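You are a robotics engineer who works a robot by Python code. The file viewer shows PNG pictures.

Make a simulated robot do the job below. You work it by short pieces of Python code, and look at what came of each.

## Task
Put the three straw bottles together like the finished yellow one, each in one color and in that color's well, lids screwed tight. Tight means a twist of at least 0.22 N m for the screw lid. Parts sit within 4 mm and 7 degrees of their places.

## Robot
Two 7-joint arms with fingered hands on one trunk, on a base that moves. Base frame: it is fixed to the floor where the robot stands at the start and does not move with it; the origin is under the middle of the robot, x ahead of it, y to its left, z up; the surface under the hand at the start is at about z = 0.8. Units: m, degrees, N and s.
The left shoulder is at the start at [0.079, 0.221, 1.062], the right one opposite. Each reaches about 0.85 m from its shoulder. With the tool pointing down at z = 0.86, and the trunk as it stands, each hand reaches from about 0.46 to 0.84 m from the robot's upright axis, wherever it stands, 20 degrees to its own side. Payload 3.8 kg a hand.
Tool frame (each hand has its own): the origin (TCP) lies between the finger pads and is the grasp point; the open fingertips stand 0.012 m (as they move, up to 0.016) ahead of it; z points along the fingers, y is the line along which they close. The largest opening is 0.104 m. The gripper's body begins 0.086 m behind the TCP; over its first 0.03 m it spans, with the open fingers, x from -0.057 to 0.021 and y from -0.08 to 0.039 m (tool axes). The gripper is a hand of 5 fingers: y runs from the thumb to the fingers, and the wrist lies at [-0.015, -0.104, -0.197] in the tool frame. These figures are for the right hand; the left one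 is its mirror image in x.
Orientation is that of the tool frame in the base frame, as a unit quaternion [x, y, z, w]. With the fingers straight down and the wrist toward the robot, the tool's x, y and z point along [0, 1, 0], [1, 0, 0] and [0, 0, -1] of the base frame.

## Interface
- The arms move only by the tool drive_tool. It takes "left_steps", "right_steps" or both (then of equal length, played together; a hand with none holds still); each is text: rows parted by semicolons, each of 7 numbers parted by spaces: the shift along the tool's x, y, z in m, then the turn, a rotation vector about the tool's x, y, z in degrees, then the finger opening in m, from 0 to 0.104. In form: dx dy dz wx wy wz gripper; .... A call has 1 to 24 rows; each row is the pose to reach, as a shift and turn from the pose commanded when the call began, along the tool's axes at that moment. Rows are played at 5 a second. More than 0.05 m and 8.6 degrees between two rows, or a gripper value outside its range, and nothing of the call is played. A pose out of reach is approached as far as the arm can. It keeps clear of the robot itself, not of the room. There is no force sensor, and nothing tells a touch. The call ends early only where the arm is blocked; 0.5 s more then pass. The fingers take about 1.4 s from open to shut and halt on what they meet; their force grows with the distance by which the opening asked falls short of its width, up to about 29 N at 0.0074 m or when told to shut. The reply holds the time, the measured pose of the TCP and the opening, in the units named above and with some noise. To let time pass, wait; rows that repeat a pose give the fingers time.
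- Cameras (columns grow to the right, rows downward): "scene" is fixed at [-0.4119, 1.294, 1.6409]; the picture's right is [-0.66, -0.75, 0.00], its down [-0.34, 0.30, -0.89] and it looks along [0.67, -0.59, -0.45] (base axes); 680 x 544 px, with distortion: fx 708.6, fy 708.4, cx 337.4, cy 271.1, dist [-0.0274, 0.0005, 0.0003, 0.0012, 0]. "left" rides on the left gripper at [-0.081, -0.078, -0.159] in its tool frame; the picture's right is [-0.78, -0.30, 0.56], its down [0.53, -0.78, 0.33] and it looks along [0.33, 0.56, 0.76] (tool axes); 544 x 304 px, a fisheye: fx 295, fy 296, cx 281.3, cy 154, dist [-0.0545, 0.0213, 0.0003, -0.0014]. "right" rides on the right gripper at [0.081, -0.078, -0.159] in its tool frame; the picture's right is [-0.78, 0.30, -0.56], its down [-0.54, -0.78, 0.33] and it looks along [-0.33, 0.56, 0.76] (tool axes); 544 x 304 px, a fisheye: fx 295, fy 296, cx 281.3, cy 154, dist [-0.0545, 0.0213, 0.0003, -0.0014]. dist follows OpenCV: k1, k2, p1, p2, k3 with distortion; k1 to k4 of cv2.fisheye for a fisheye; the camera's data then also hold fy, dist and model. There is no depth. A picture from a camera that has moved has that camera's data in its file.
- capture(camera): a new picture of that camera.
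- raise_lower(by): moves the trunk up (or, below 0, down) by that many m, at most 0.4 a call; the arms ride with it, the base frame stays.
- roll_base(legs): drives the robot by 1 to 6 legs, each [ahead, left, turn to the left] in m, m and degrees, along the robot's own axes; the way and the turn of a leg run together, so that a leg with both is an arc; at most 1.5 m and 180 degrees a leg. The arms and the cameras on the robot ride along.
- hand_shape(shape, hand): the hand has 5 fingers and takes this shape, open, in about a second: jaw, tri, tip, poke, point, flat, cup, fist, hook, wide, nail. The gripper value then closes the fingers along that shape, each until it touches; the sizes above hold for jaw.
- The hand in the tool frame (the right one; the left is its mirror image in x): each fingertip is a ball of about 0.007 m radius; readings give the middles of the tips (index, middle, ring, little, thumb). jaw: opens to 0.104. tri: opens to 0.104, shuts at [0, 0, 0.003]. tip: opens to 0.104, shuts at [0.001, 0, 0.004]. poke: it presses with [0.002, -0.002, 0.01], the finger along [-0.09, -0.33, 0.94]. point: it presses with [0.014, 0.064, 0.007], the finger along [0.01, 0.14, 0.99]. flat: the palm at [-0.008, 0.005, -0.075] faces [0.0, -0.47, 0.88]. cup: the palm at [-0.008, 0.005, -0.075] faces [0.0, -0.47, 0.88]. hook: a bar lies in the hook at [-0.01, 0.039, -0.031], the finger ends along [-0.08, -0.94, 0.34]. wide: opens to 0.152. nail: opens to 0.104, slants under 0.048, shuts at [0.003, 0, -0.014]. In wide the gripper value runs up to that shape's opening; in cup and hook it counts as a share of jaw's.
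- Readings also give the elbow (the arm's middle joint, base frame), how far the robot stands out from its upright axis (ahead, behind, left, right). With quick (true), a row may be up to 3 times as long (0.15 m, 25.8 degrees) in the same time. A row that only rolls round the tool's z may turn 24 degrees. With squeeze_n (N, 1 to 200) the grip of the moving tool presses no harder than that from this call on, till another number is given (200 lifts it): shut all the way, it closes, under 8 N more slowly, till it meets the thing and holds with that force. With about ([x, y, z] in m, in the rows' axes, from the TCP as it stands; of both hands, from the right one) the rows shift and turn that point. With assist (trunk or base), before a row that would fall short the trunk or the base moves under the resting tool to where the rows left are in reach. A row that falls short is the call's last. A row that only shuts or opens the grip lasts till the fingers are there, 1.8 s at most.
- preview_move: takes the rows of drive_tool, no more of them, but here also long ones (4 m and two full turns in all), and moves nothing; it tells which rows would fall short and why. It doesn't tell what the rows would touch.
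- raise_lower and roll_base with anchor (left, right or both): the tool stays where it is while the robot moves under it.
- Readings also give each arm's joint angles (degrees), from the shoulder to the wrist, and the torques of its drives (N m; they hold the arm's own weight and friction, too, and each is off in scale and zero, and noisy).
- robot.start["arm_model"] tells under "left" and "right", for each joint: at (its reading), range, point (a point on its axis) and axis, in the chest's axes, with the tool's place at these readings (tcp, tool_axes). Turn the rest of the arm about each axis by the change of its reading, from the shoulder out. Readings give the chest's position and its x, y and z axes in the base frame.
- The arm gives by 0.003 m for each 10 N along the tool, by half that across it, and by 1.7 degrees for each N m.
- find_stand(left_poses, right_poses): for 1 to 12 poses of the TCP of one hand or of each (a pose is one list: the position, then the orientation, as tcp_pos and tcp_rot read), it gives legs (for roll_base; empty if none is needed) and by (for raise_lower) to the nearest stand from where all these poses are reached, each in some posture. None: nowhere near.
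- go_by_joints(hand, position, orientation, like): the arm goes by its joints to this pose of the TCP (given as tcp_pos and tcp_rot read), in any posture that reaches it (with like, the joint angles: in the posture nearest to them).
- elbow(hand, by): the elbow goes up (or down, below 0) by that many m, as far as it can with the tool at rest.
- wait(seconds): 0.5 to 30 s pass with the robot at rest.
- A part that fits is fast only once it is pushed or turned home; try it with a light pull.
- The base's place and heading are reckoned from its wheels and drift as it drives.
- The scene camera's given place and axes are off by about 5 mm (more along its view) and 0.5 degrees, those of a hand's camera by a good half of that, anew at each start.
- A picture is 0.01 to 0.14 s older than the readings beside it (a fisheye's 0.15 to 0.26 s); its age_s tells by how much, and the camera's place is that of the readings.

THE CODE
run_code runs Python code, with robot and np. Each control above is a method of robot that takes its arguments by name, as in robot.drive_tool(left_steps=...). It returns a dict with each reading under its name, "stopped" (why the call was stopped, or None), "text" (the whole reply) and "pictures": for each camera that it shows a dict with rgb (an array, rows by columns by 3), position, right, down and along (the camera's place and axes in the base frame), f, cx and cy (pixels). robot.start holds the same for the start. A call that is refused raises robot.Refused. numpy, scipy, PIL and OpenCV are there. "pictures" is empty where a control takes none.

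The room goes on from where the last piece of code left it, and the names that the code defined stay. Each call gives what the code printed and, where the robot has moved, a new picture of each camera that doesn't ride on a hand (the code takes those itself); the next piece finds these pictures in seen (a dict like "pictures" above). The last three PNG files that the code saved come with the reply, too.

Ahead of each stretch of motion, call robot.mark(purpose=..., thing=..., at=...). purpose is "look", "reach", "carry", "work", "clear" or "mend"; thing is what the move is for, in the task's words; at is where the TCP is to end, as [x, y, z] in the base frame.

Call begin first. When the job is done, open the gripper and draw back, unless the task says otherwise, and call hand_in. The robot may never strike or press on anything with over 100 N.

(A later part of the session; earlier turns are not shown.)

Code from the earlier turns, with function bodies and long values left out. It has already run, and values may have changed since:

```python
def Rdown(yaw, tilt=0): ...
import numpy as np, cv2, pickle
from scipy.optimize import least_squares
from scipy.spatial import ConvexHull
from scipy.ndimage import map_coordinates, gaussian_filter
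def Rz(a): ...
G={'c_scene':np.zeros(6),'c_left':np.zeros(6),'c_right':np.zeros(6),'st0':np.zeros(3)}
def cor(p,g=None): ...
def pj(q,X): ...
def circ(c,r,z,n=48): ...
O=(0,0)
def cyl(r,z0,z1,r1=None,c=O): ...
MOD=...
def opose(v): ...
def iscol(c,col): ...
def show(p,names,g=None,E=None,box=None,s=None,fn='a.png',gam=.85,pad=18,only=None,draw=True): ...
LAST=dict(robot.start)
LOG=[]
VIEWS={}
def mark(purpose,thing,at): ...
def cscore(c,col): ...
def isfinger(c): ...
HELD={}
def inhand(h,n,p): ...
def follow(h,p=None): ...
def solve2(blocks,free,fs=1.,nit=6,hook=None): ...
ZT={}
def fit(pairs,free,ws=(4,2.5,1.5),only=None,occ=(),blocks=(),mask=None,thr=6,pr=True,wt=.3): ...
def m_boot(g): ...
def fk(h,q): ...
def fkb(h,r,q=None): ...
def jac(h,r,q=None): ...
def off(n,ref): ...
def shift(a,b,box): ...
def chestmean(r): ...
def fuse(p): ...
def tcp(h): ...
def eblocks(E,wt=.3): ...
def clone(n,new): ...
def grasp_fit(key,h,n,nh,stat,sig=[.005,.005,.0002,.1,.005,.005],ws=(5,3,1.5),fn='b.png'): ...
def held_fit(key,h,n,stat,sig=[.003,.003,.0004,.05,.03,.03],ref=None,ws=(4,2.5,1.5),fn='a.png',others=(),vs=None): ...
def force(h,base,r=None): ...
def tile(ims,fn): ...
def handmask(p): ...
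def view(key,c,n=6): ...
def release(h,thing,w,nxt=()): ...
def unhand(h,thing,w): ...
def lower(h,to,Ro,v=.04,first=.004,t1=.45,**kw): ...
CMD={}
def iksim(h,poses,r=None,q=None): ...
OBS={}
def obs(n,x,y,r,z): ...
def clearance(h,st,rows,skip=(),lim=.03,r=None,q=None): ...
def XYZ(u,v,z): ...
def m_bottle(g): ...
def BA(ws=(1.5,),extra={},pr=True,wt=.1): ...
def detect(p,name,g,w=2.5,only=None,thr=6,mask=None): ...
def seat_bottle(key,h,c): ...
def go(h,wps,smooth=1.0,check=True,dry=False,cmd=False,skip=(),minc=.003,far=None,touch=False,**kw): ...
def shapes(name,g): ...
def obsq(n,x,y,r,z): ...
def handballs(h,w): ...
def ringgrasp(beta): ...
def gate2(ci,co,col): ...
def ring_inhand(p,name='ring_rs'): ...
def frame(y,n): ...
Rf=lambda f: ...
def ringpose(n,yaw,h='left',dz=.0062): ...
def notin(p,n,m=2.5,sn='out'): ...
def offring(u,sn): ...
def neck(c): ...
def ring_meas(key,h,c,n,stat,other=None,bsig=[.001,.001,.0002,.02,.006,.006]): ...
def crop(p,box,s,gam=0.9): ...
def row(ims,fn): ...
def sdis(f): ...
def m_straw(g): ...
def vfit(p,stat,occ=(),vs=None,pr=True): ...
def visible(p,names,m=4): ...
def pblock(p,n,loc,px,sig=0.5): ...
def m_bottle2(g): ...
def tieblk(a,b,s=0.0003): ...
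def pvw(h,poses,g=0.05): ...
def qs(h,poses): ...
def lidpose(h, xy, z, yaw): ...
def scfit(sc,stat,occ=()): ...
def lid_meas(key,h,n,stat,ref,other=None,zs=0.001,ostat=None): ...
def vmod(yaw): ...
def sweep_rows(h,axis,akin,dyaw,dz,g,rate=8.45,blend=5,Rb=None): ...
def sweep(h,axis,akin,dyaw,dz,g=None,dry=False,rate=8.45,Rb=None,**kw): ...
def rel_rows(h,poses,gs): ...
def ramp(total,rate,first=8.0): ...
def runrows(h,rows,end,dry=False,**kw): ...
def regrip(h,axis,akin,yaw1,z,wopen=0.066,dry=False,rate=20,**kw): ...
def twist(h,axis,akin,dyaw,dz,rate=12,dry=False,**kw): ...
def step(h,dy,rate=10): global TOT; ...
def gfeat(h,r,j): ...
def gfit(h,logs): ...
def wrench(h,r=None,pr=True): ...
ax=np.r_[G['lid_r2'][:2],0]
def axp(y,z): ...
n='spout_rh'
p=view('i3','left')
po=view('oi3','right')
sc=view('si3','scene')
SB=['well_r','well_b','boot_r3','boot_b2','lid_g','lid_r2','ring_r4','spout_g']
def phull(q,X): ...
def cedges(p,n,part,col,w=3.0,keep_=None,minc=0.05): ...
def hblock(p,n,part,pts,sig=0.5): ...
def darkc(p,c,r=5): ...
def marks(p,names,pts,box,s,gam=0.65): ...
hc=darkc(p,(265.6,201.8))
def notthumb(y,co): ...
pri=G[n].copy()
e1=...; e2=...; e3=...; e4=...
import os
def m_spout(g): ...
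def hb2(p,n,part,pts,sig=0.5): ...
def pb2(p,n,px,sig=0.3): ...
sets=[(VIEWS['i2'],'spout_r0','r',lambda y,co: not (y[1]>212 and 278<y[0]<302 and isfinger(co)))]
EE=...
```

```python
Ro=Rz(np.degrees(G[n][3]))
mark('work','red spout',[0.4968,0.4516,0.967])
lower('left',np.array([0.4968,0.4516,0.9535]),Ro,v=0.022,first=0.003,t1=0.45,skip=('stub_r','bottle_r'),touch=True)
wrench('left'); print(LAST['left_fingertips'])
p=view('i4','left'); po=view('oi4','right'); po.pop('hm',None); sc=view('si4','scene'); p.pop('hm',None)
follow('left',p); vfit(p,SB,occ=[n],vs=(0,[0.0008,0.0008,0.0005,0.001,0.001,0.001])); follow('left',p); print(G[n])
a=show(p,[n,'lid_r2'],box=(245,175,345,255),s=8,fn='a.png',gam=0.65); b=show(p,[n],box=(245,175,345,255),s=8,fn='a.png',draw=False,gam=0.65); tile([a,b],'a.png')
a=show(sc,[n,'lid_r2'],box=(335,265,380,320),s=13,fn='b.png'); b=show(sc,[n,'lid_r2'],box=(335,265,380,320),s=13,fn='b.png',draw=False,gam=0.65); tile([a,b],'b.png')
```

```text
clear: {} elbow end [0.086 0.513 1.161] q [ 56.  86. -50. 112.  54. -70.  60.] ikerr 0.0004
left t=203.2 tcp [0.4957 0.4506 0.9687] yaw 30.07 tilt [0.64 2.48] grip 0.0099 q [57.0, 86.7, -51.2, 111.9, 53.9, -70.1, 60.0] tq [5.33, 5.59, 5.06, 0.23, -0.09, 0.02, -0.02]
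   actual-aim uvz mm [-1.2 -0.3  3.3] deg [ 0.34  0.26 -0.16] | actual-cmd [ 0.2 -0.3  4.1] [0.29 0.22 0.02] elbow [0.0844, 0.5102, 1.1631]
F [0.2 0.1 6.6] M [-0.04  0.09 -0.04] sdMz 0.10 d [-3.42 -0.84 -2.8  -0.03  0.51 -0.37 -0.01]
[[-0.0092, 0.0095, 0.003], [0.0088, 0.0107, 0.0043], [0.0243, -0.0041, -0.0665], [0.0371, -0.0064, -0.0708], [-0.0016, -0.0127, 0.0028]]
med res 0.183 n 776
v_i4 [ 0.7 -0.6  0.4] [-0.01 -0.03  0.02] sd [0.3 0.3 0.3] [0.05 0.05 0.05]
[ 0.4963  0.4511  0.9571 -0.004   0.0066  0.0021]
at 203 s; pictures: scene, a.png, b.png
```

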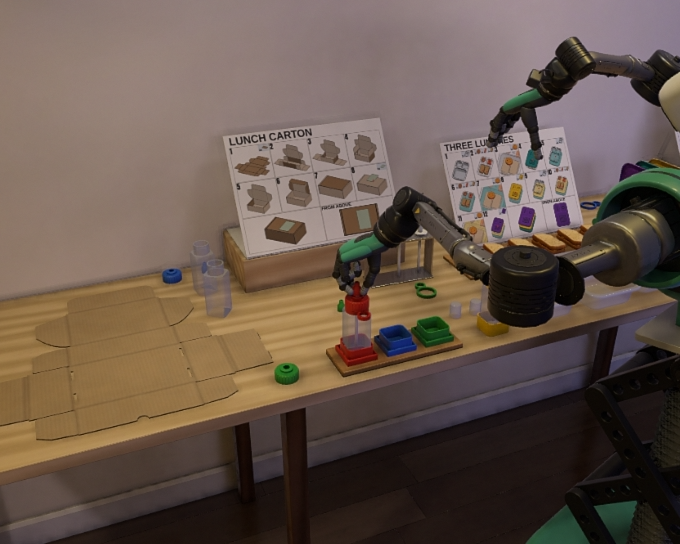

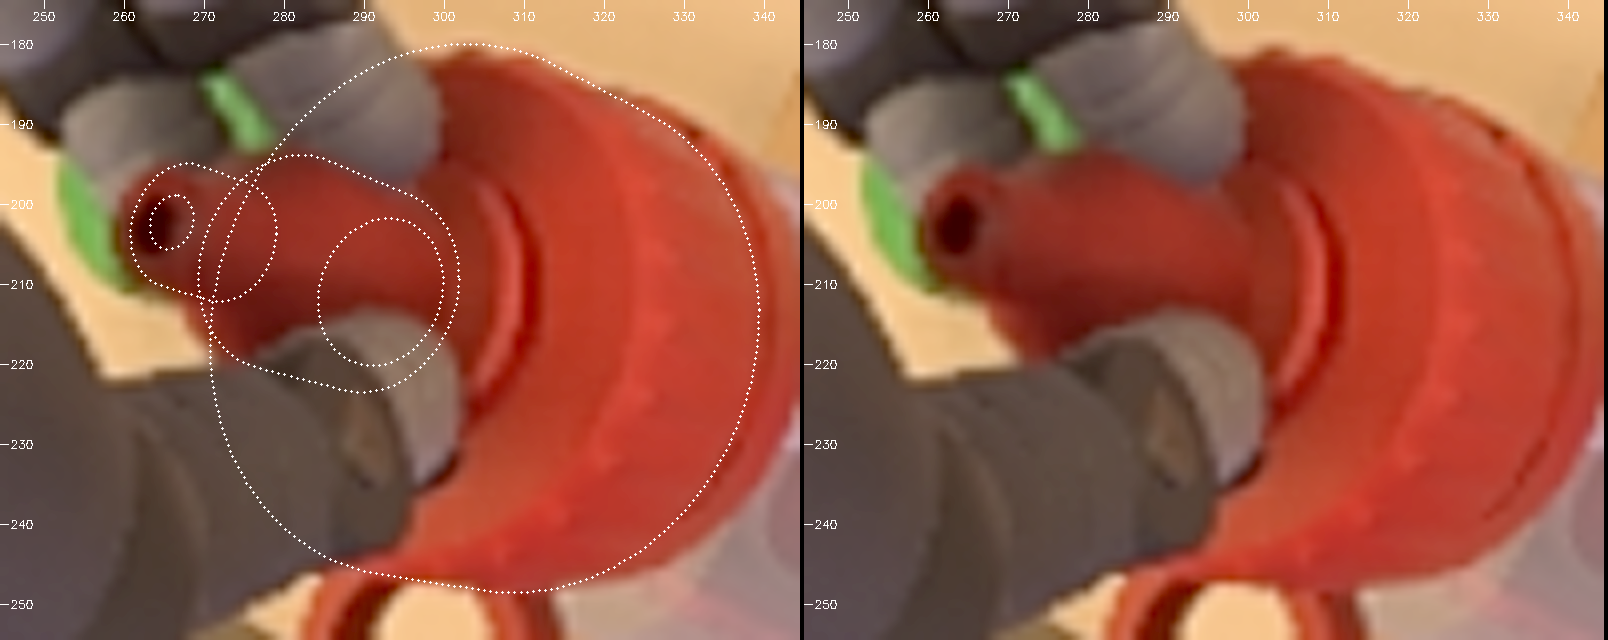

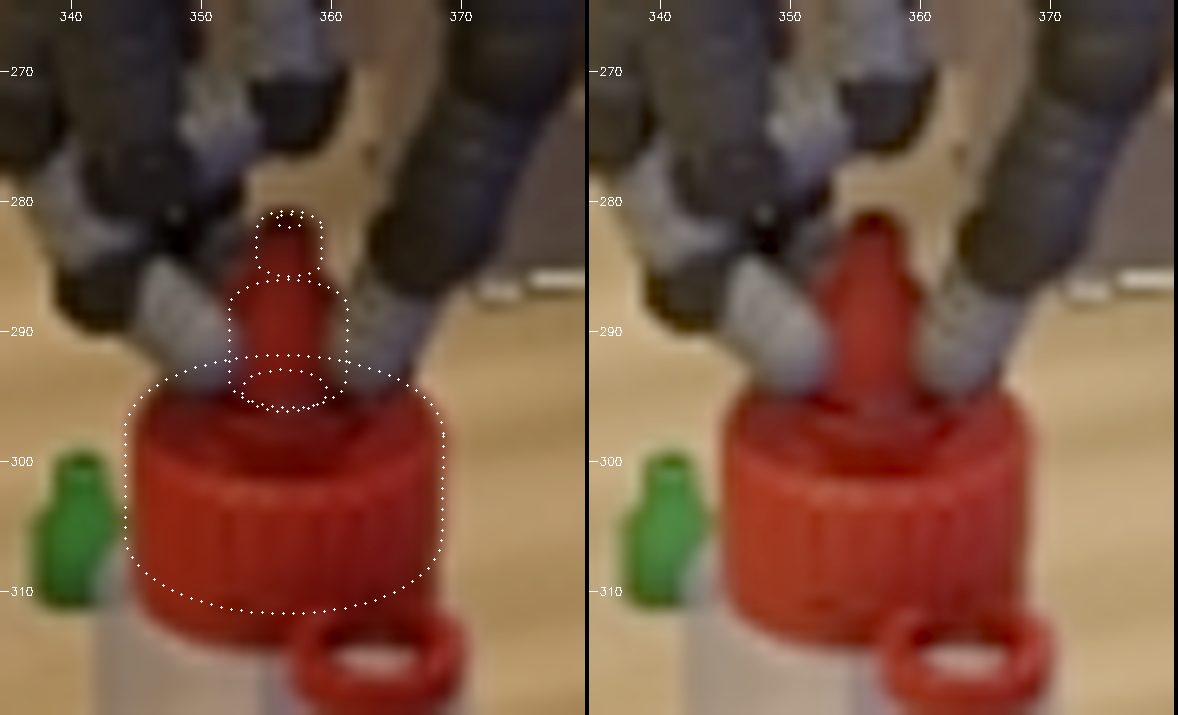

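```python
q=VIEWS['0left']; c=darkc(q,(463,26.3),r=2.5); print(c)
zz=np.linspace(0.95,0.99,81); P=pj(cor(q),np.c_[np.full(81,G['cap_y'][0]),np.full(81,G['cap_y'][1]),zz]); i=np.argmin(np.linalg.norm(P-c,axis=1)); print('yellow spout top',zz[i],'bottom',zz[i]-0.0276,'rel foot',zz[i]-0.0276-0.803,'cap rel',G['cap_y'][2]-0.803,np.linalg.norm(P-c,axis=1)[i])
def spout_on(p,sc,po,n,col,kp=None):
    Ro,to=opose(G[n]); c=darkc(p,pj(cor(p),(to+Ro@np.array([0,0,G['d_spout'][3]]))[None])[0],r=5)
    for it in range(2):
        a2=cedges(p,n,'tip',col,w=2.5); a3=cedges(sc,n,'tip',col,w=1.5)
        bl=[pb2(p,n,c)]+([hb2(p,n,'tip',a2,0.4)] if len(a2) else [])+([hb2(sc,n,'tip',a3,0.5)] if len(a3) else [])
        g,SD=solve2(bl,{n:(np.r_[G['lid_r2'][:2] if col=='r' else G['lid_%s2'%col][:2],G[n][2:4],0,0],[0.0004,0.0004,0.004,0,0.012,0.012])}); G.update(g)
    print(n,G[n][:3],np.degrees(G[n][4:]),'sd z',SD[n][2])
    return c
spout_on(p,sc,po,n,'r'); print('rel foot',G[n][2]-G['bottle_r'][2])
```

```text
[462.8522  26.4575]
yellow spout top 0.973 bottom 0.9454 rel foot 0.14239999999999997 cap rel 0.1424181313084606 0.2879703495059308
spout_rh [0.4961 0.4517 0.9579] [-0.339  -0.6755] sd z 0.00033273634405824493
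rel foot 0.14276968056321038
at 203 s; pictures: none, as the robot has not moved
```

```python
c0,Rc=CMD['left']
go('left',[(c0+[0,0,-0.0045],Rc,None,0.015)],cmd=True,skip=('stub_r','bottle_r'),touch=True)
wrench('left'); print(LAST['left_fingertips'])
p=view('i5','left'); sc=view('si5','scene'); p.pop('hm',None)
vfit(p,SB,occ=[n],vs=(0,[0.0008,0.0008,0.0005,0.001,0.001,0.001]))
spout_on(p,sc,None,n,'r'); inhand('left',n,p)
b=show(p,[n],box=(245,175,345,255),s=8,fn='a.png',draw=False,gam=0.65); c=show(sc,[n,'lid_r2'],box=(335,265,380,320),s=11.6,fn='a.png',draw=False,gam=0.65); tile([b,c],'a.png')
```

```text
clear: {} elbow end [0.086 0.513 1.16 ] q [ 56.  86. -51. 112.  53. -69.  61.] ikerr 0.0003
left t=204.0 tcp [0.4956 0.4507 0.9669] yaw 30.02 tilt [0.9  2.43] grip 0.0099 q [56.7, 86.8, -51.3, 111.9, 53.6, -69.5, 60.3] tq [3.55, 5.53, 3.27, 0.17, 0.19, -0.25, -0.05]
   actual-aim uvz mm [-1.3 -0.2  6. ] deg [ 0.37 -0.01 -0.22] | actual-cmd [ 0.2 -0.2  6.8] [ 0.32 -0.05 -0.04] elbow [0.0851, 0.5103, 1.1642]
F [ 0.8 -0.2 10.6] M [-0.05  0.23 -0.03] sdMz 0.10 d [-5.19 -0.94 -4.6  -0.09  0.79 -0.64 -0.04]
[[-0.0092, 0.0095, 0.003], [0.0095, 0.0108, 0.0032], [0.0243, -0.0041, -0.0665], [0.0371, -0.0064, -0.0708], [-0.0016, -0.0127, 0.0028]]
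med res 0.212 n 774
v_i5 [ 0.6 -0.5  0.2] [-0.   -0.03  0.01] sd [0.3 0.3 0.3] [0.05 0.05 0.05]
spout_rh [0.496  0.4517 0.9564] [-0.3632 -0.8763] sd z 0.0003273026632318435
in hand spout_rh [0.0013 0.0002 0.0107] yaw -30.25 axis [2.37 1.41]
at 204 s; pictures: scene, a.png
```

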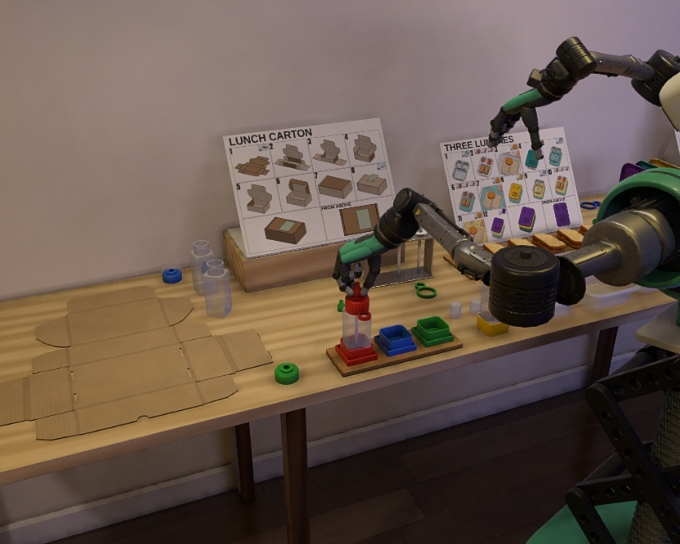

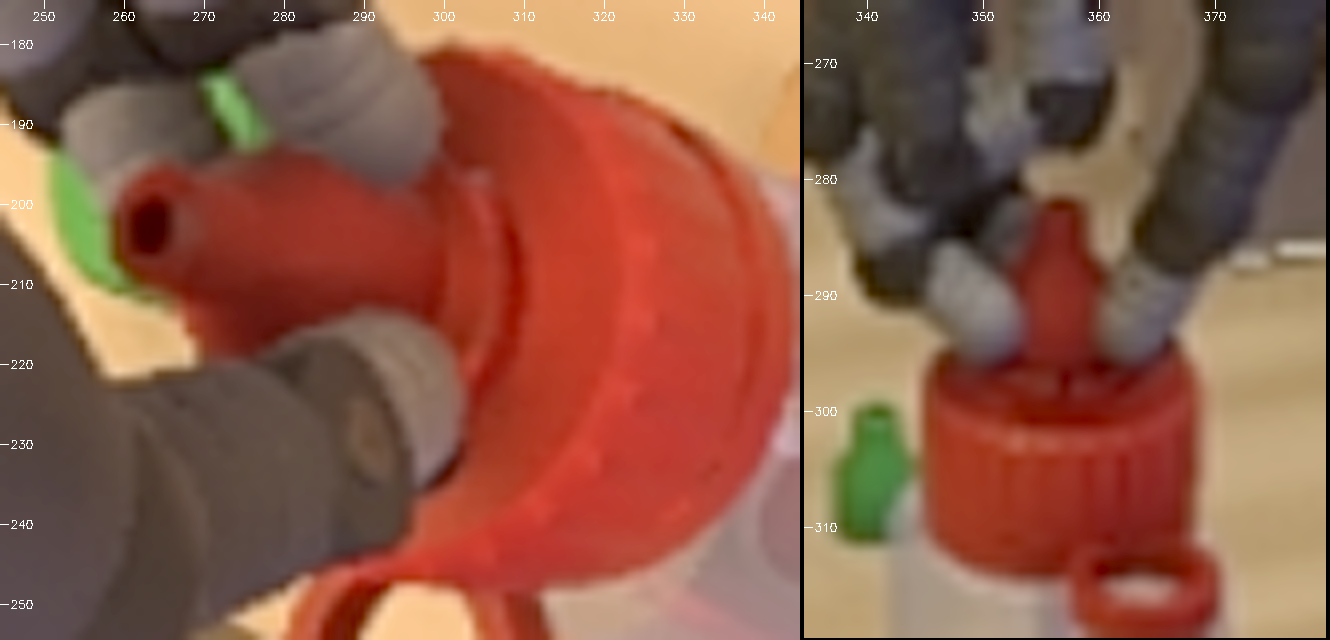

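```python
c0,Rc=CMD['left']
go('left',[(c0+[0,0,0.0068+0.0015+0.003],Rc,None,0.02)],cmd=True,skip=('stub_r','bottle_r'),touch=True)
wrench('left'); print(LAST['left_fingertips'])
p=view('i6','left'); sc=view('si6','scene'); p.pop('hm',None)
vfit(p,['well_r','well_b','boot_b2','lid_g','spout_g'],occ=[n,'lid_r2','bottle_r2'],vs=(0,[0.0008,0.0008,0.0005,0.001,0.001,0.001]))
follow('left',p)
spout_on(p,sc,None,n,'r'); inhand('left',n,p)
clone('lid_r2','lid_rx')
fit([(p,['lid_rx']),(sc,['lid_rx'])],{'lid_rx':(None,[0.0007,0.0007,0.003,0,0,0])},ws=(3,1.5),occ=[n],only={'lid':['out']},wt=0.1)
b=show(p,[n],box=(245,175,345,255),s=8,fn='a.png',draw=False,gam=0.65); c=show(sc,[n,'lid_r2'],box=(335,265,380,320),s=11.6,fn='a.png',draw=False,gam=0.65); tile([b,c],'a.png')
tile([show(VIEWS[k],[],box=(328,270,385,372),s=8,fn='b.png',draw=False,gam=0.65) for k in ['si3','si5','si6']],'b.png')
```

```text
clear: {} elbow end [0.085 0.511 1.163] q [ 58.  86. -51. 111.  55. -70.  60.] ikerr 0.0003
left t=205.4 tcp [0.4947 0.4503 0.9713] yaw 30.02 tilt [0.45 2.36] grip 0.009 q [57.1, 86.8, -50.7, 111.9, 54.5, -70.6, 59.5] tq [9.84, 6.09, 8.37, 0.03, -0.69, 0.38, -0.01]
   actual-aim uvz mm [-2.  -0.8 -0.9] deg [ 0.16  0.4  -0.21] | actual-cmd [-0.6 -0.8 -0.2] [ 0.11  0.36 -0.04] elbow [0.0851, 0.5103, 1.1642]
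F [-0.9  0.  -1.4] M [-0.02 -0.26 -0.07] sdMz 0.10 d [ 1.1  -0.33  0.51 -0.22 -0.09 -0.01 -0.  ]
[[-0.0092, 0.0095, 0.003], [0.0083, 0.011, 0.0033], [0.0243, -0.0041, -0.0665], [0.0371, -0.0064, -0.0708], [-0.0014, -0.0139, 0.0036]]
med res 0.205 n 519
v_i6 [ 1.   0.1 -0.5] [-0.02 -0.01  0.01] sd [0.3 0.3 0.4] [0.05 0.05 0.05]
spout_rh [0.4956 0.4521 0.9589] [-0.7923 -1.3185] sd z 0.00032103296450076453
in hand spout_rh [0.0012 0.0003 0.0119] yaw -30.21 axis [3.15 0.83]
med res 0.417 n 84
lid_rx [0.4968 0.4508 0.9257] [ 0.   -0.01 -0.03] moved [ 0.2 -0.7 -4.3] sd [0.23 0.37 0.9 ] [0. 0. 0.]
at 205 s; pictures: scene, a.png, b.png
```

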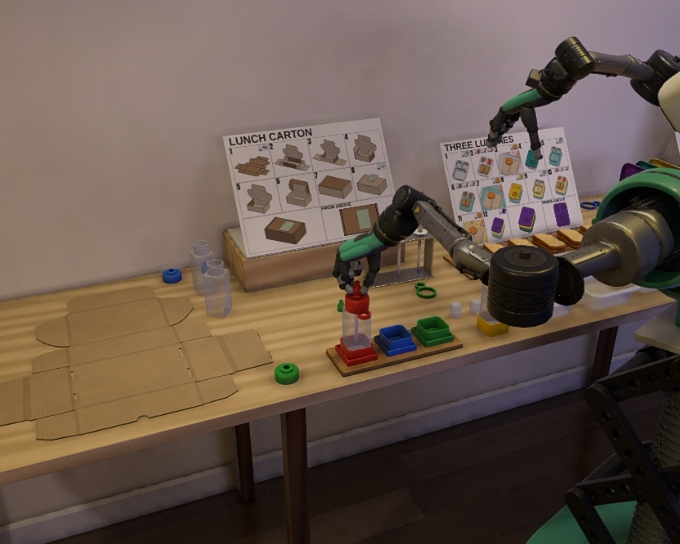

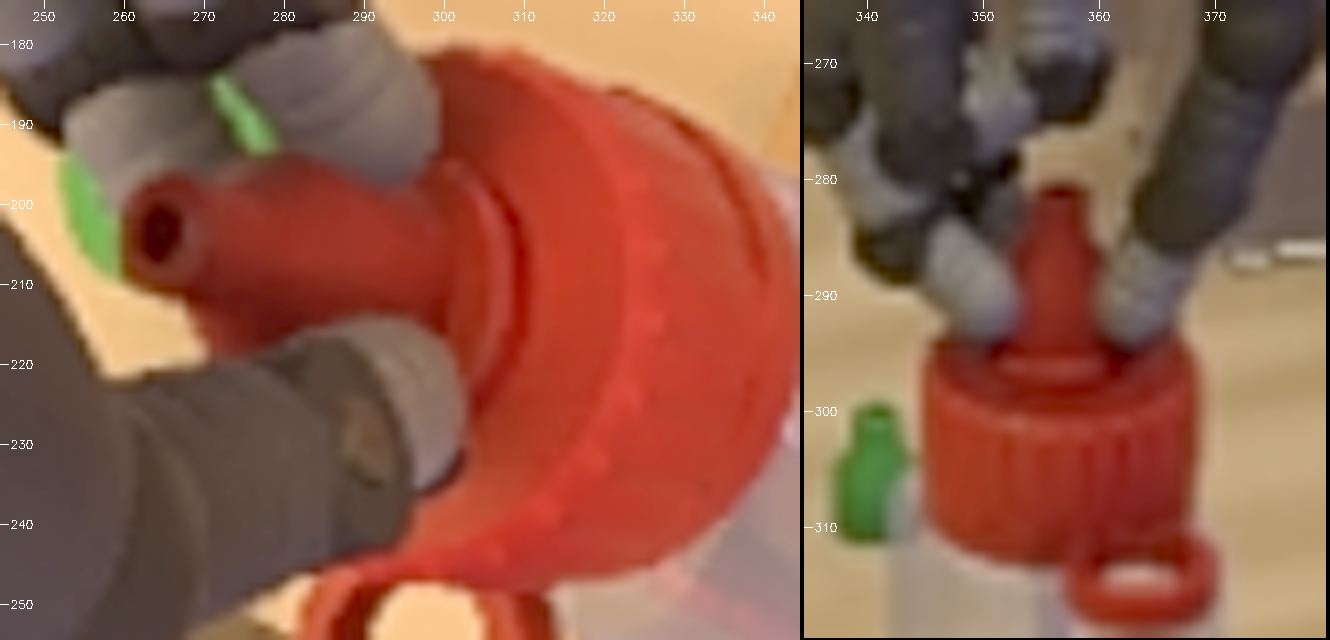

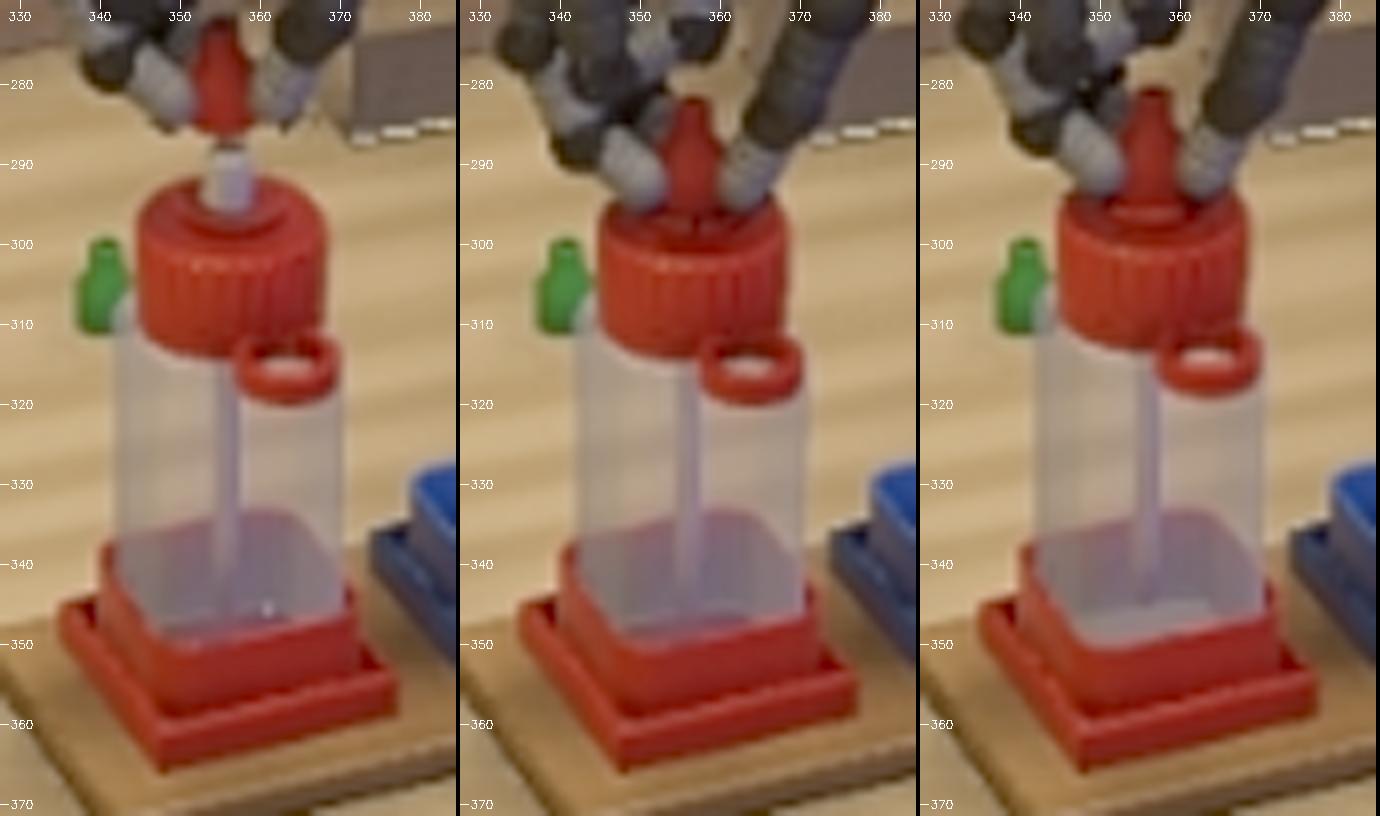

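```python
def vshift(a,b,box):
    A=gaussian_filter(a['rgb'].astype(float),(0.7,0.7,0)); B=gaussian_filter(b['rgb'].astype(float),(0.7,0.7,0))
    yy,xx=np.mgrid[box[1]:box[3],box[0]:box[2]]
    def f(d):
        s=np.stack([map_coordinates(B[...,k],[yy+d[1],xx+d[0]],order=1) for k in range(3)],-1); t=A[yy,xx]
        return (s/s.mean((0,1))-t/t.mean((0,1))).ravel()
    return least_squares(f,[0.01,0.01],diff_step=None,x_scale=1.0,method='lm').x.round(2)
for nm,bx in [('loop',(356,314,373,324)),('lid top',(342,289,350,300)),('boot left corner',(336,333,342,343)),('boot front rim',(345,348,366,355)),('well',(340,358,380,368)),('blue',(378,322,400,340))]:
    print(nm,vshift(VIEWS['si3'],VIEWS['si5'],bx),vshift(VIEWS['si3'],VIEWS['si6'],bx))
tile([show(VIEWS[k],[],box=(330,325,382,370),s=11,fn='b.png',draw=False,gam=0.65) for k in ['si3','si5','si6']],'b.png')
tile([show(VIEWS[k],[],box=(320,170,410,280),s=6,fn='a.png',draw=False,gam=0.65) for k in ['i4','i5','i6']],'a.png')
```

```text
loop [0.48 0.04] [ 0.16 -1.06]
lid top [0.4  1.81] [0.21 0.48]
boot left corner [0.05 0.07] [0.   0.01]
boot front rim [0.24 0.01] [ 0.45 -0.53]
well [ 0.04 -0.03] [ 0.09 -0.01]
blue [0.01 0.01] [ 0.04 -0.01]
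at 205 s; pictures: b.png, a.png
```

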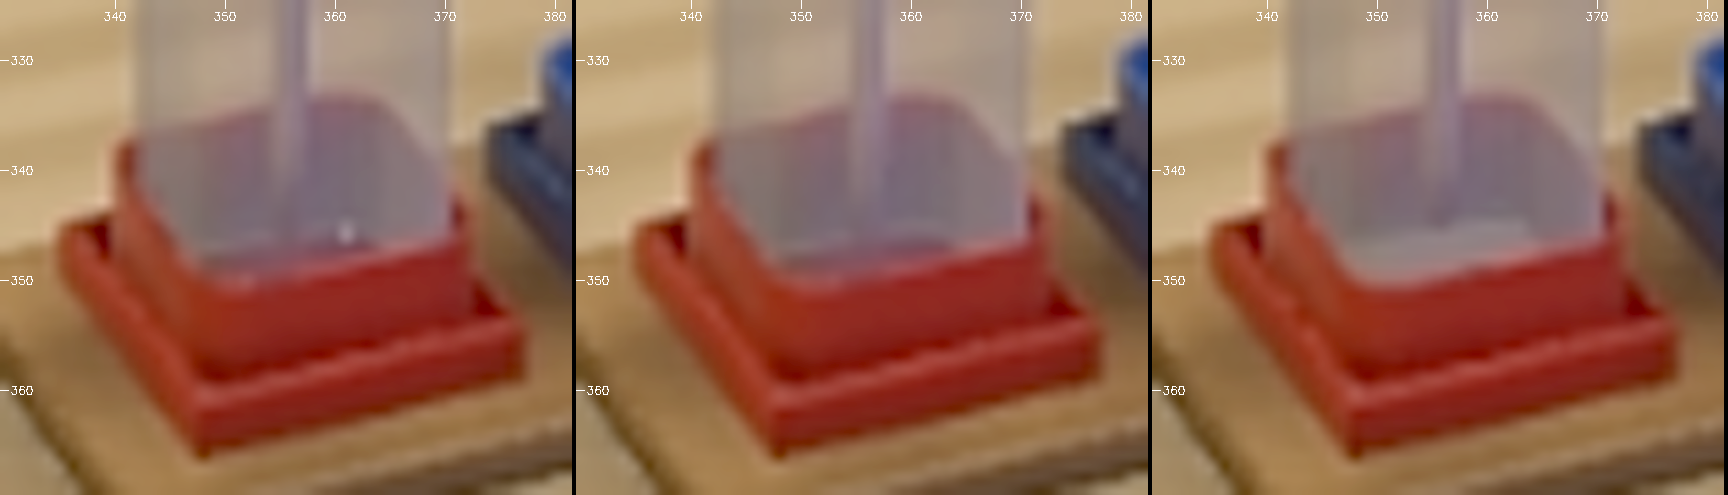

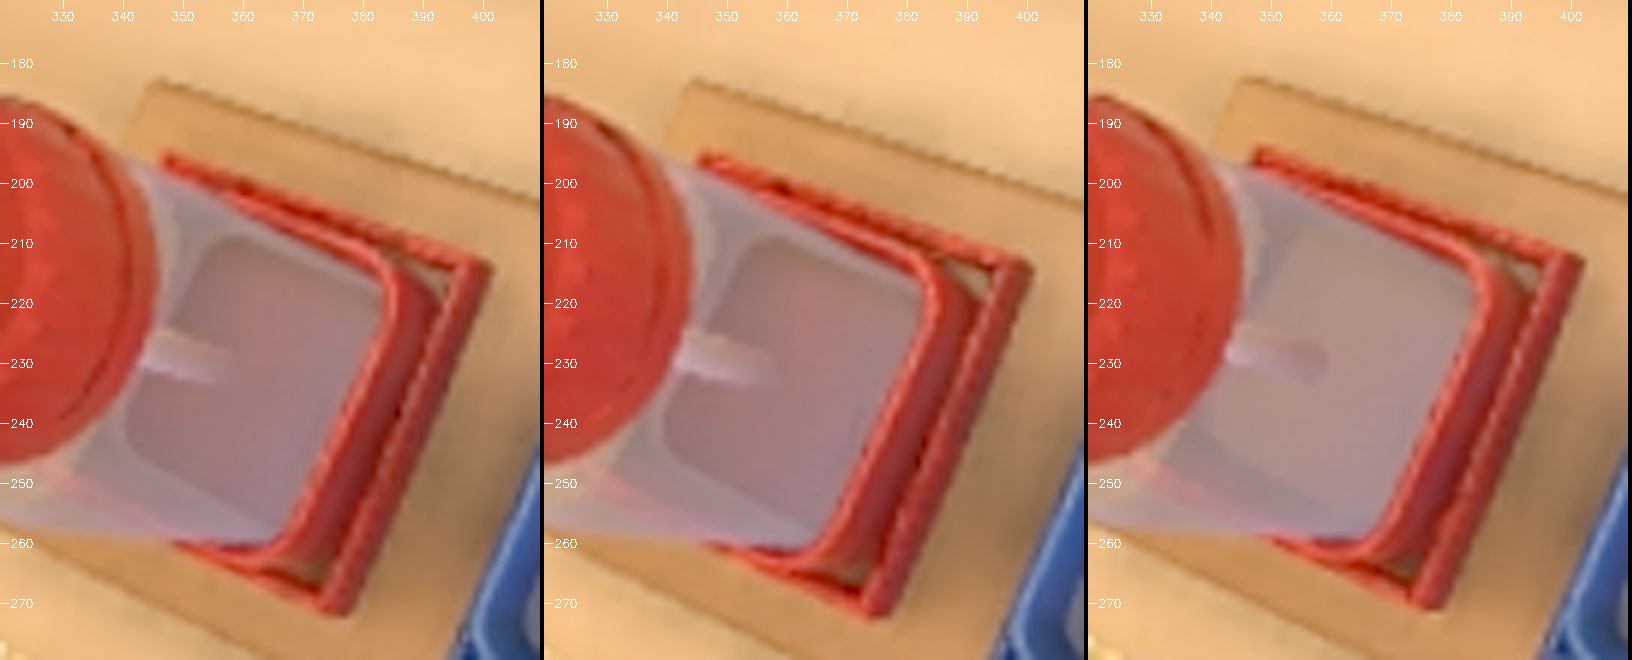

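```python
ims=[]
for k in ['d4','d5','d6','d7','g3','h3']:
    q=VIEWS[k]; c=pj(cor(q),G['boot_r2'][None,:3]+[0,0,0.01])[0].round().astype(int)
    ims.append(show(q,[],box=(c[0]-45,max(0,c[1]-45),c[0]+45,min(304,c[1]+45)),s=5,fn='a.png',draw=False,gam=0.7))
tile(ims[:3],'a.png'); tile(ims[3:],'b.png')
for r in LOG:
    if 55<r['clock']<80: 
        print(r['clock'],r['left_tcp_pos'],r['left_grip_width'],end=' '); wrench('left',r)
print([(k,VIEWS[k]['rd']['clock']) for k in ['d3','d4','d5','d6','d7']])
```

```text
56.1 [0.4987, 0.4511, 1.009] 0.0725 F [ 1.1  0.9 -1.2] M [-0.21 -0.   -0.17] sdMz 0.09 d [ 0.79  0.27  0.28  0.35  0.   -0.1   0.05]
59.5 [0.5618, 0.0529, 0.8364] 0.0673 F [ 0.2  0.2 -0. ] M [-0.04  0.07 -0.06] sdMz 0.11 d [ 0.03 -0.   -0.02  0.14 -0.02  0.06  0.01]
60.8 [0.5594, 0.0535, 0.8116] 0.0646 F [ 0.2  0.7 -0.1] M [-0.16 -0.01 -0.03] sdMz 0.12 d [ 0.21 -0.33 -0.21  0.15  0.01 -0.03  0.04]
62.3 [0.5594, 0.0531, 0.8117] 0.0404 F [-0.  -0.6  0.9] M [ 0.25 -0.05  0.05] sdMz 0.12 d [-0.64  0.33 -0.08 -0.36  0.05 -0.04 -0.03]
67.6 [0.5039, 0.4268, 0.9919] 0.0273 F [-0.9  0.3  0.6] M [-0.21 -0.21 -0.12] sdMz 0.11 d [ 0.   -0.46 -0.39 -0.25 -0.08 -0.11 -0.04]
69.3 [0.5001, 0.455, 0.9597] 0.0 F [-0.1  0.7 -0.1] M [-0.1  -0.04 -0.06] sdMz 0.11 d [ 0.04 -0.38 -0.07  0.17  0.02 -0.03  0.01]
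73.0 [0.4223, 0.3656, 0.8784] 0.0955 F [ 0.4 -0.5 -0.5] M [ 0.18 -0.06  0.13] sdMz 0.24 d [-0.15  0.27  0.11  0.16  0.04  0.04  0.06]
73.9 [0.4225, 0.3657, 0.878] 0.0916 F [-0.5  0.3  0.2] M [-0.08  0.01 -0.12] sdMz 0.24 d [ 0.02 -0.16  0.06 -0.1  -0.02 -0.03 -0.01]
76.3 [0.4368, 0.3941, 0.8528] 0.0923 F [-1.1  1.2  0.7] M [-0.2   0.02 -0.31] sdMz 0.22 d [ 0.19 -0.65  0.   -0.04 -0.01 -0.   -0.01]
77.9 [0.4483, 0.412, 0.8343] 0.0853 F [ 0.2 -0.5 -0.3] M [ 0.12 -0.08  0.15] sdMz 0.21 d [-0.27  0.23  0.04  0.06  0.04  0.1   0.01]
79.2 [0.4473, 0.4147, 0.8339] 0.0786 F [0.2 0.  0.4] M [-0.07  0.11  0.01] sdMz 0.21 d [-0.14 -0.1  -0.11 -0.08 -0.04 -0.03  0.  ]
[('d3', 48.1), ('d4', 50.7), ('d5', 51.8), ('d6', 54.2), ('d7', 56.1)]
at 205 s; pictures: a.png, b.png
```

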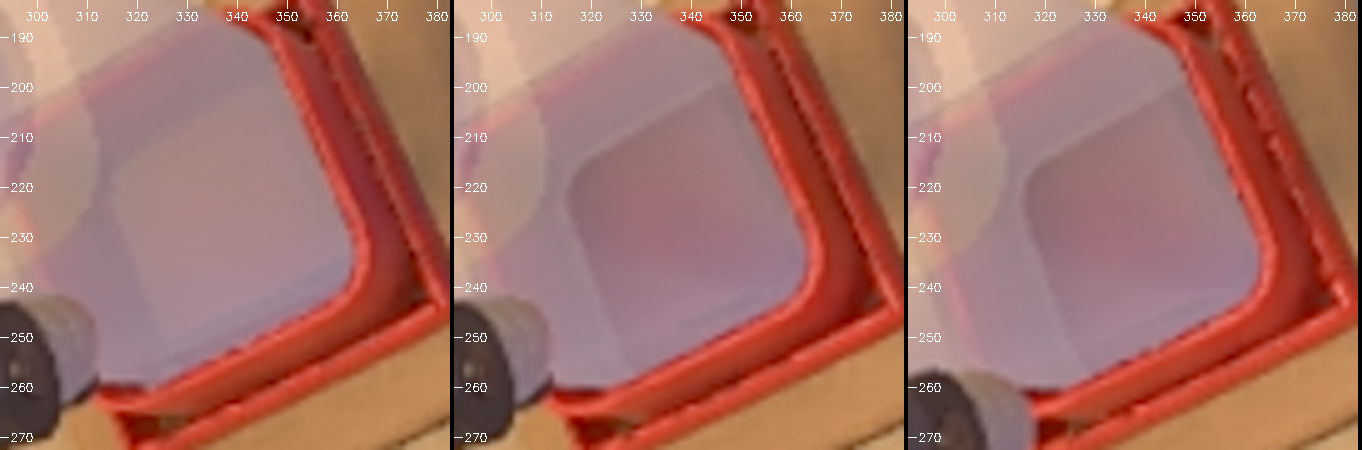

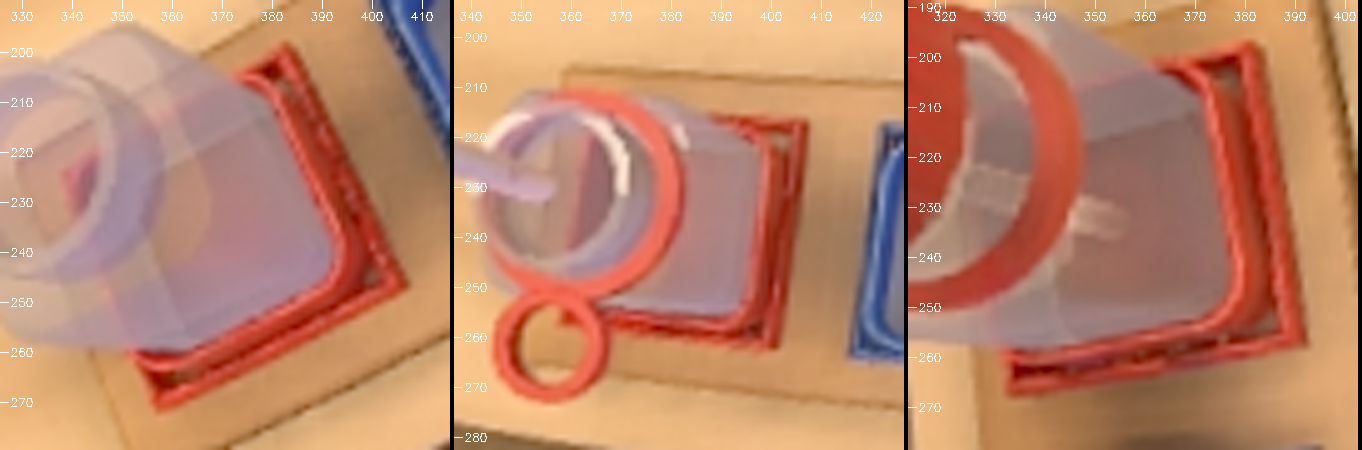

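```python
c0,Rc=CMD['left']
go('left',[(c0+[0,0,-0.0032],Rc,None,0.02)],cmd=True,skip=('stub_r','bottle_r'),touch=True)
unhand('left','red spout',0.04); HELD.pop('left',None)
p=view('i7','left'); sc=view('si7','scene'); p.pop('hm',None)
vfit(p,['well_r','well_b','boot_b2','lid_g','spout_g'],occ=[n,'lid_r2','bottle_r2'],vs=(0,[0.0008,0.0008,0.0005,0.001,0.001,0.001]))
G[n][2]=0.9565; spout_on(p,sc,None,n,'r'); clone(n,'spout_r2')
print(vshift(VIEWS['si3'],sc,(356,314,373,324)))
show(p,[],box=(245,165,410,280),s=6,fn='a.png',draw=False,gam=0.7)
OBS.pop('stub_r'); obs('spout_rr',ax[0],ax[1],0.009,0.985)
C1=G['cap_1'][:3].copy(); sv=OBS.pop('cap_1')
p0,R0=tcp('left')
for y in [-110,-95,-80,-65,-50,-35]:
    Rg=Rdown(y); print(y,end=' ')
    go('left',[(p0+[0,0,0.04],None,None,0.1),(C1+[0.02,0.06,0.17],Rdown(y*0.8),0.04,0.2),(C1+[0,0,0.08],Rg,0.04,0.2),(C1+[0,0,0.022],Rg,0.04,0.1)],dry=True,skip=('spout_rr','bottle_r'))
```

```text
clear: {} elbow end [0.085 0.511 1.162] q [ 57.  87. -51. 112.  54. -70.  60.] ikerr 0.0000
left t=206.1 tcp [0.4939 0.4503 0.9687] yaw 30.03 tilt [0.5  2.34] grip 0.009 q [56.9, 87.0, -51.0, 112.1, 54.3, -70.1, 59.9] tq [8.75, 6.91, 7.9, 0.59, -0.61, 0.53, 0.02]
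   actual-aim uvz mm [-2.8 -1.1 -0.3] deg [ 0.16  0.35 -0.2 ] | actual-cmd [-1.3 -1.1  0.5] [ 0.11  0.31 -0.03] elbow [0.0861, 0.5092, 1.1638]
med res 0.135 n 560
v_i7 [ 1.4  0.1 -0. ] [-0.03  0.    0.02] sd [0.3 0.3 0.4] [0.05 0.05 0.05]
spout_rh [0.4968 0.4516 0.9559] [-0.406   0.1654] sd z 0.0003465845440593909
[-0.16 -0.14]
-110    clear: {'cap_2': (-3, 'finger', 24)} elbow end [0.23  0.395 1.03 ] q [ 55.  41. -54.  81.  96. -84. -81.] ikerr 0.0002
25 rows: every row is in reach
-95    clear: {'cap_2': (-3, 'finger', 24)} elbow end [0.211 0.416 1.033] q [ 52.  47. -54.  89.  95. -74. -67.] ikerr 0.0002
24 rows: every row is in reach
-80    clear: {'cap_2': (1, 'finger', 22)} elbow end [0.192 0.434 1.038] q [ 49.  51. -54.  96.  91. -64. -51.] ikerr 0.0002
22 rows: every row is in reach
-65    clear: {'yel_cap': (25, 'cam', 21), 'cap_2': (9, 'finger', 21)} elbow end [0.176 0.447 1.043] q [ 47.  55. -54. 103.  82. -56. -32.] ikerr 0.0002
21 rows: every row is in reach
-50    clear: {'yel_cap': (3, 'cam', 19), 'yel_lid': (27, 'cam', 19), 'cap_2': (17, 'finger', 19)} elbow end [0.166 0.454 1.045] q [ 45.  58. -55. 109.  68. -51.  -8.] ikerr 0.0003
19 rows: every row is in reach
-35    clear: {'yel_cap': (-9, 'cam', 18), 'yel_lid': (16, 'wrist', 18), 'cap_2': (25, 'finger', 17)} elbow end [0.16  0.456 1.043] q [ 43.  58. -55. 114.  52. -52.  16.] ikerr 0.0003
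18 rows: every row is in reach
at 208 s; pictures: scene, a.png
```

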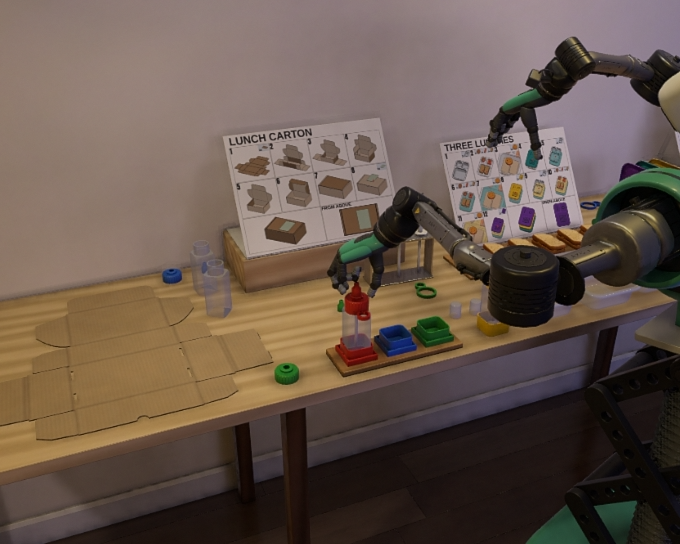

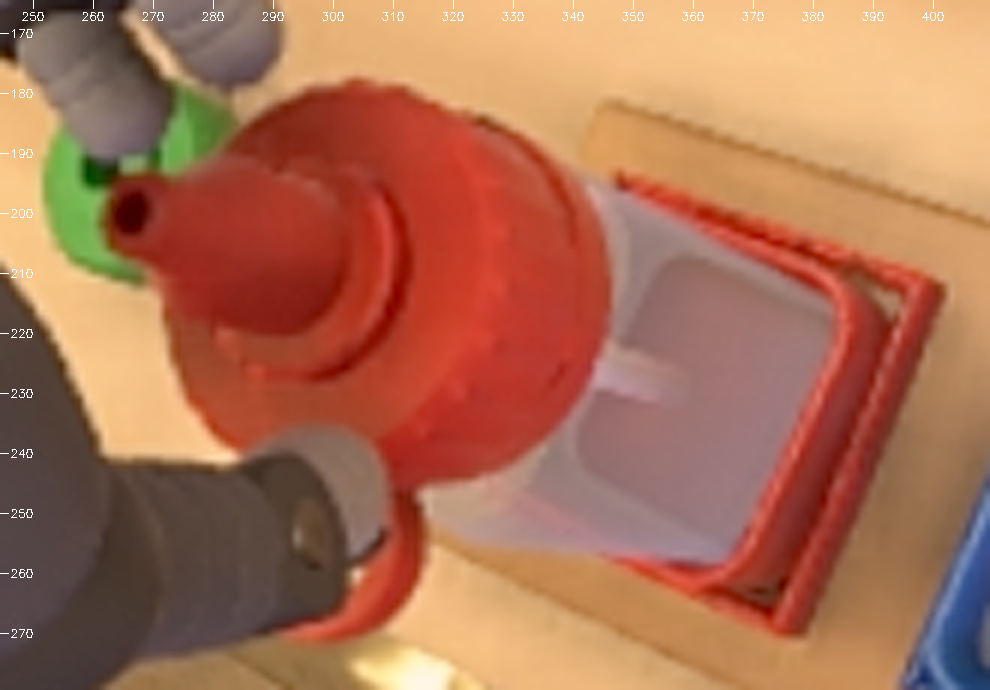

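```python
Rg=Rdown(-68)
mark('reach','clear cap',C1+[0,0,0.022])
go('left',[(p0+[0,0,0.045],Rdown(25),None,0.1),(p0+[0.03,-0.10,0.06],Rdown(-15),0.044,0.2,41),(C1+[0.012,0.03,0.15],Rdown(-62),0.044,0.2,41),(C1+[0,0,0.062],Rg,0.042,0.14)],skip=('spout_rr','bottle_r'))
p=view('j1','left')
vfit(p,visible(p,['well_g','boot_g2','ring_g','boot_y','spout_g','well_b']),vs=(0,[0.0008,0.0008,0.0005,0.001,0.001,0.001]))
E=fit([(p,['cap_1','cap_2'])],{'cap_1':(None,[0.001,0.001,0,0,0,0]),'cap_2':(None,[0.001,0.001,0,0,0,0])},ws=(2.5,1.5),wt=0.1,thr=3)
show(p,['cap_1','cap_2','boot_y'],box=(0,0,544,304),s=2,fn='a.png')
a=show(p,['cap_1','cap_2'],E=E,box=(270,130,370,250),s=7,fn='b.png'); b=show(p,[],box=(270,130,370,250),s=7,fn='b.png',draw=False); tile([a,b],'b.png')
```

```text
clear: {} elbow end [0.182 0.45  1.056] q [ 51.  56. -53. 105.  86. -61. -33.] ikerr 0.0004
left t=212.1 tcp [0.4757 0.1574 0.8608] yaw -68.16 tilt [-0.17  0.28] grip 0.0425 q [54.4, 57.4, -57.8, 104.8, 86.9, -58.6, -32.3] tq [12.59, 3.08, 7.13, 2.37, 0.33, 0.64, -0.02]
   actual-aim uvz mm [-0.7 -1.8 -1.5] deg [ 0.21  0.25 -0.16] | actual-cmd [-0.7 -1.8 -1.5] [ 0.21  0.25 -0.16] elbow [0.1841, 0.4535, 1.0684]
med res 0.174 n 276
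v_j1 [-0.8  1.2  0.1] [ 0.02 -0.01 -0.  ] sd [0.2 0.2 0.5] [0.06 0.05 0.06]
med res 0.212 n 174
cap_1 [0.4762 0.1589 0.8002] [0. 0. 0.] moved [-0.7 -0.   0. ] sd [0.17 0.15 0.  ] [0. 0. 0.]
cap_2 [0.4546 0.1135 0.8002] [0. 0. 0.] moved [-0.9  0.2  0. ] sd [0.2 0.2 0. ] [0. 0. 0.]
at 212 s; pictures: scene, a.png, b.png
```

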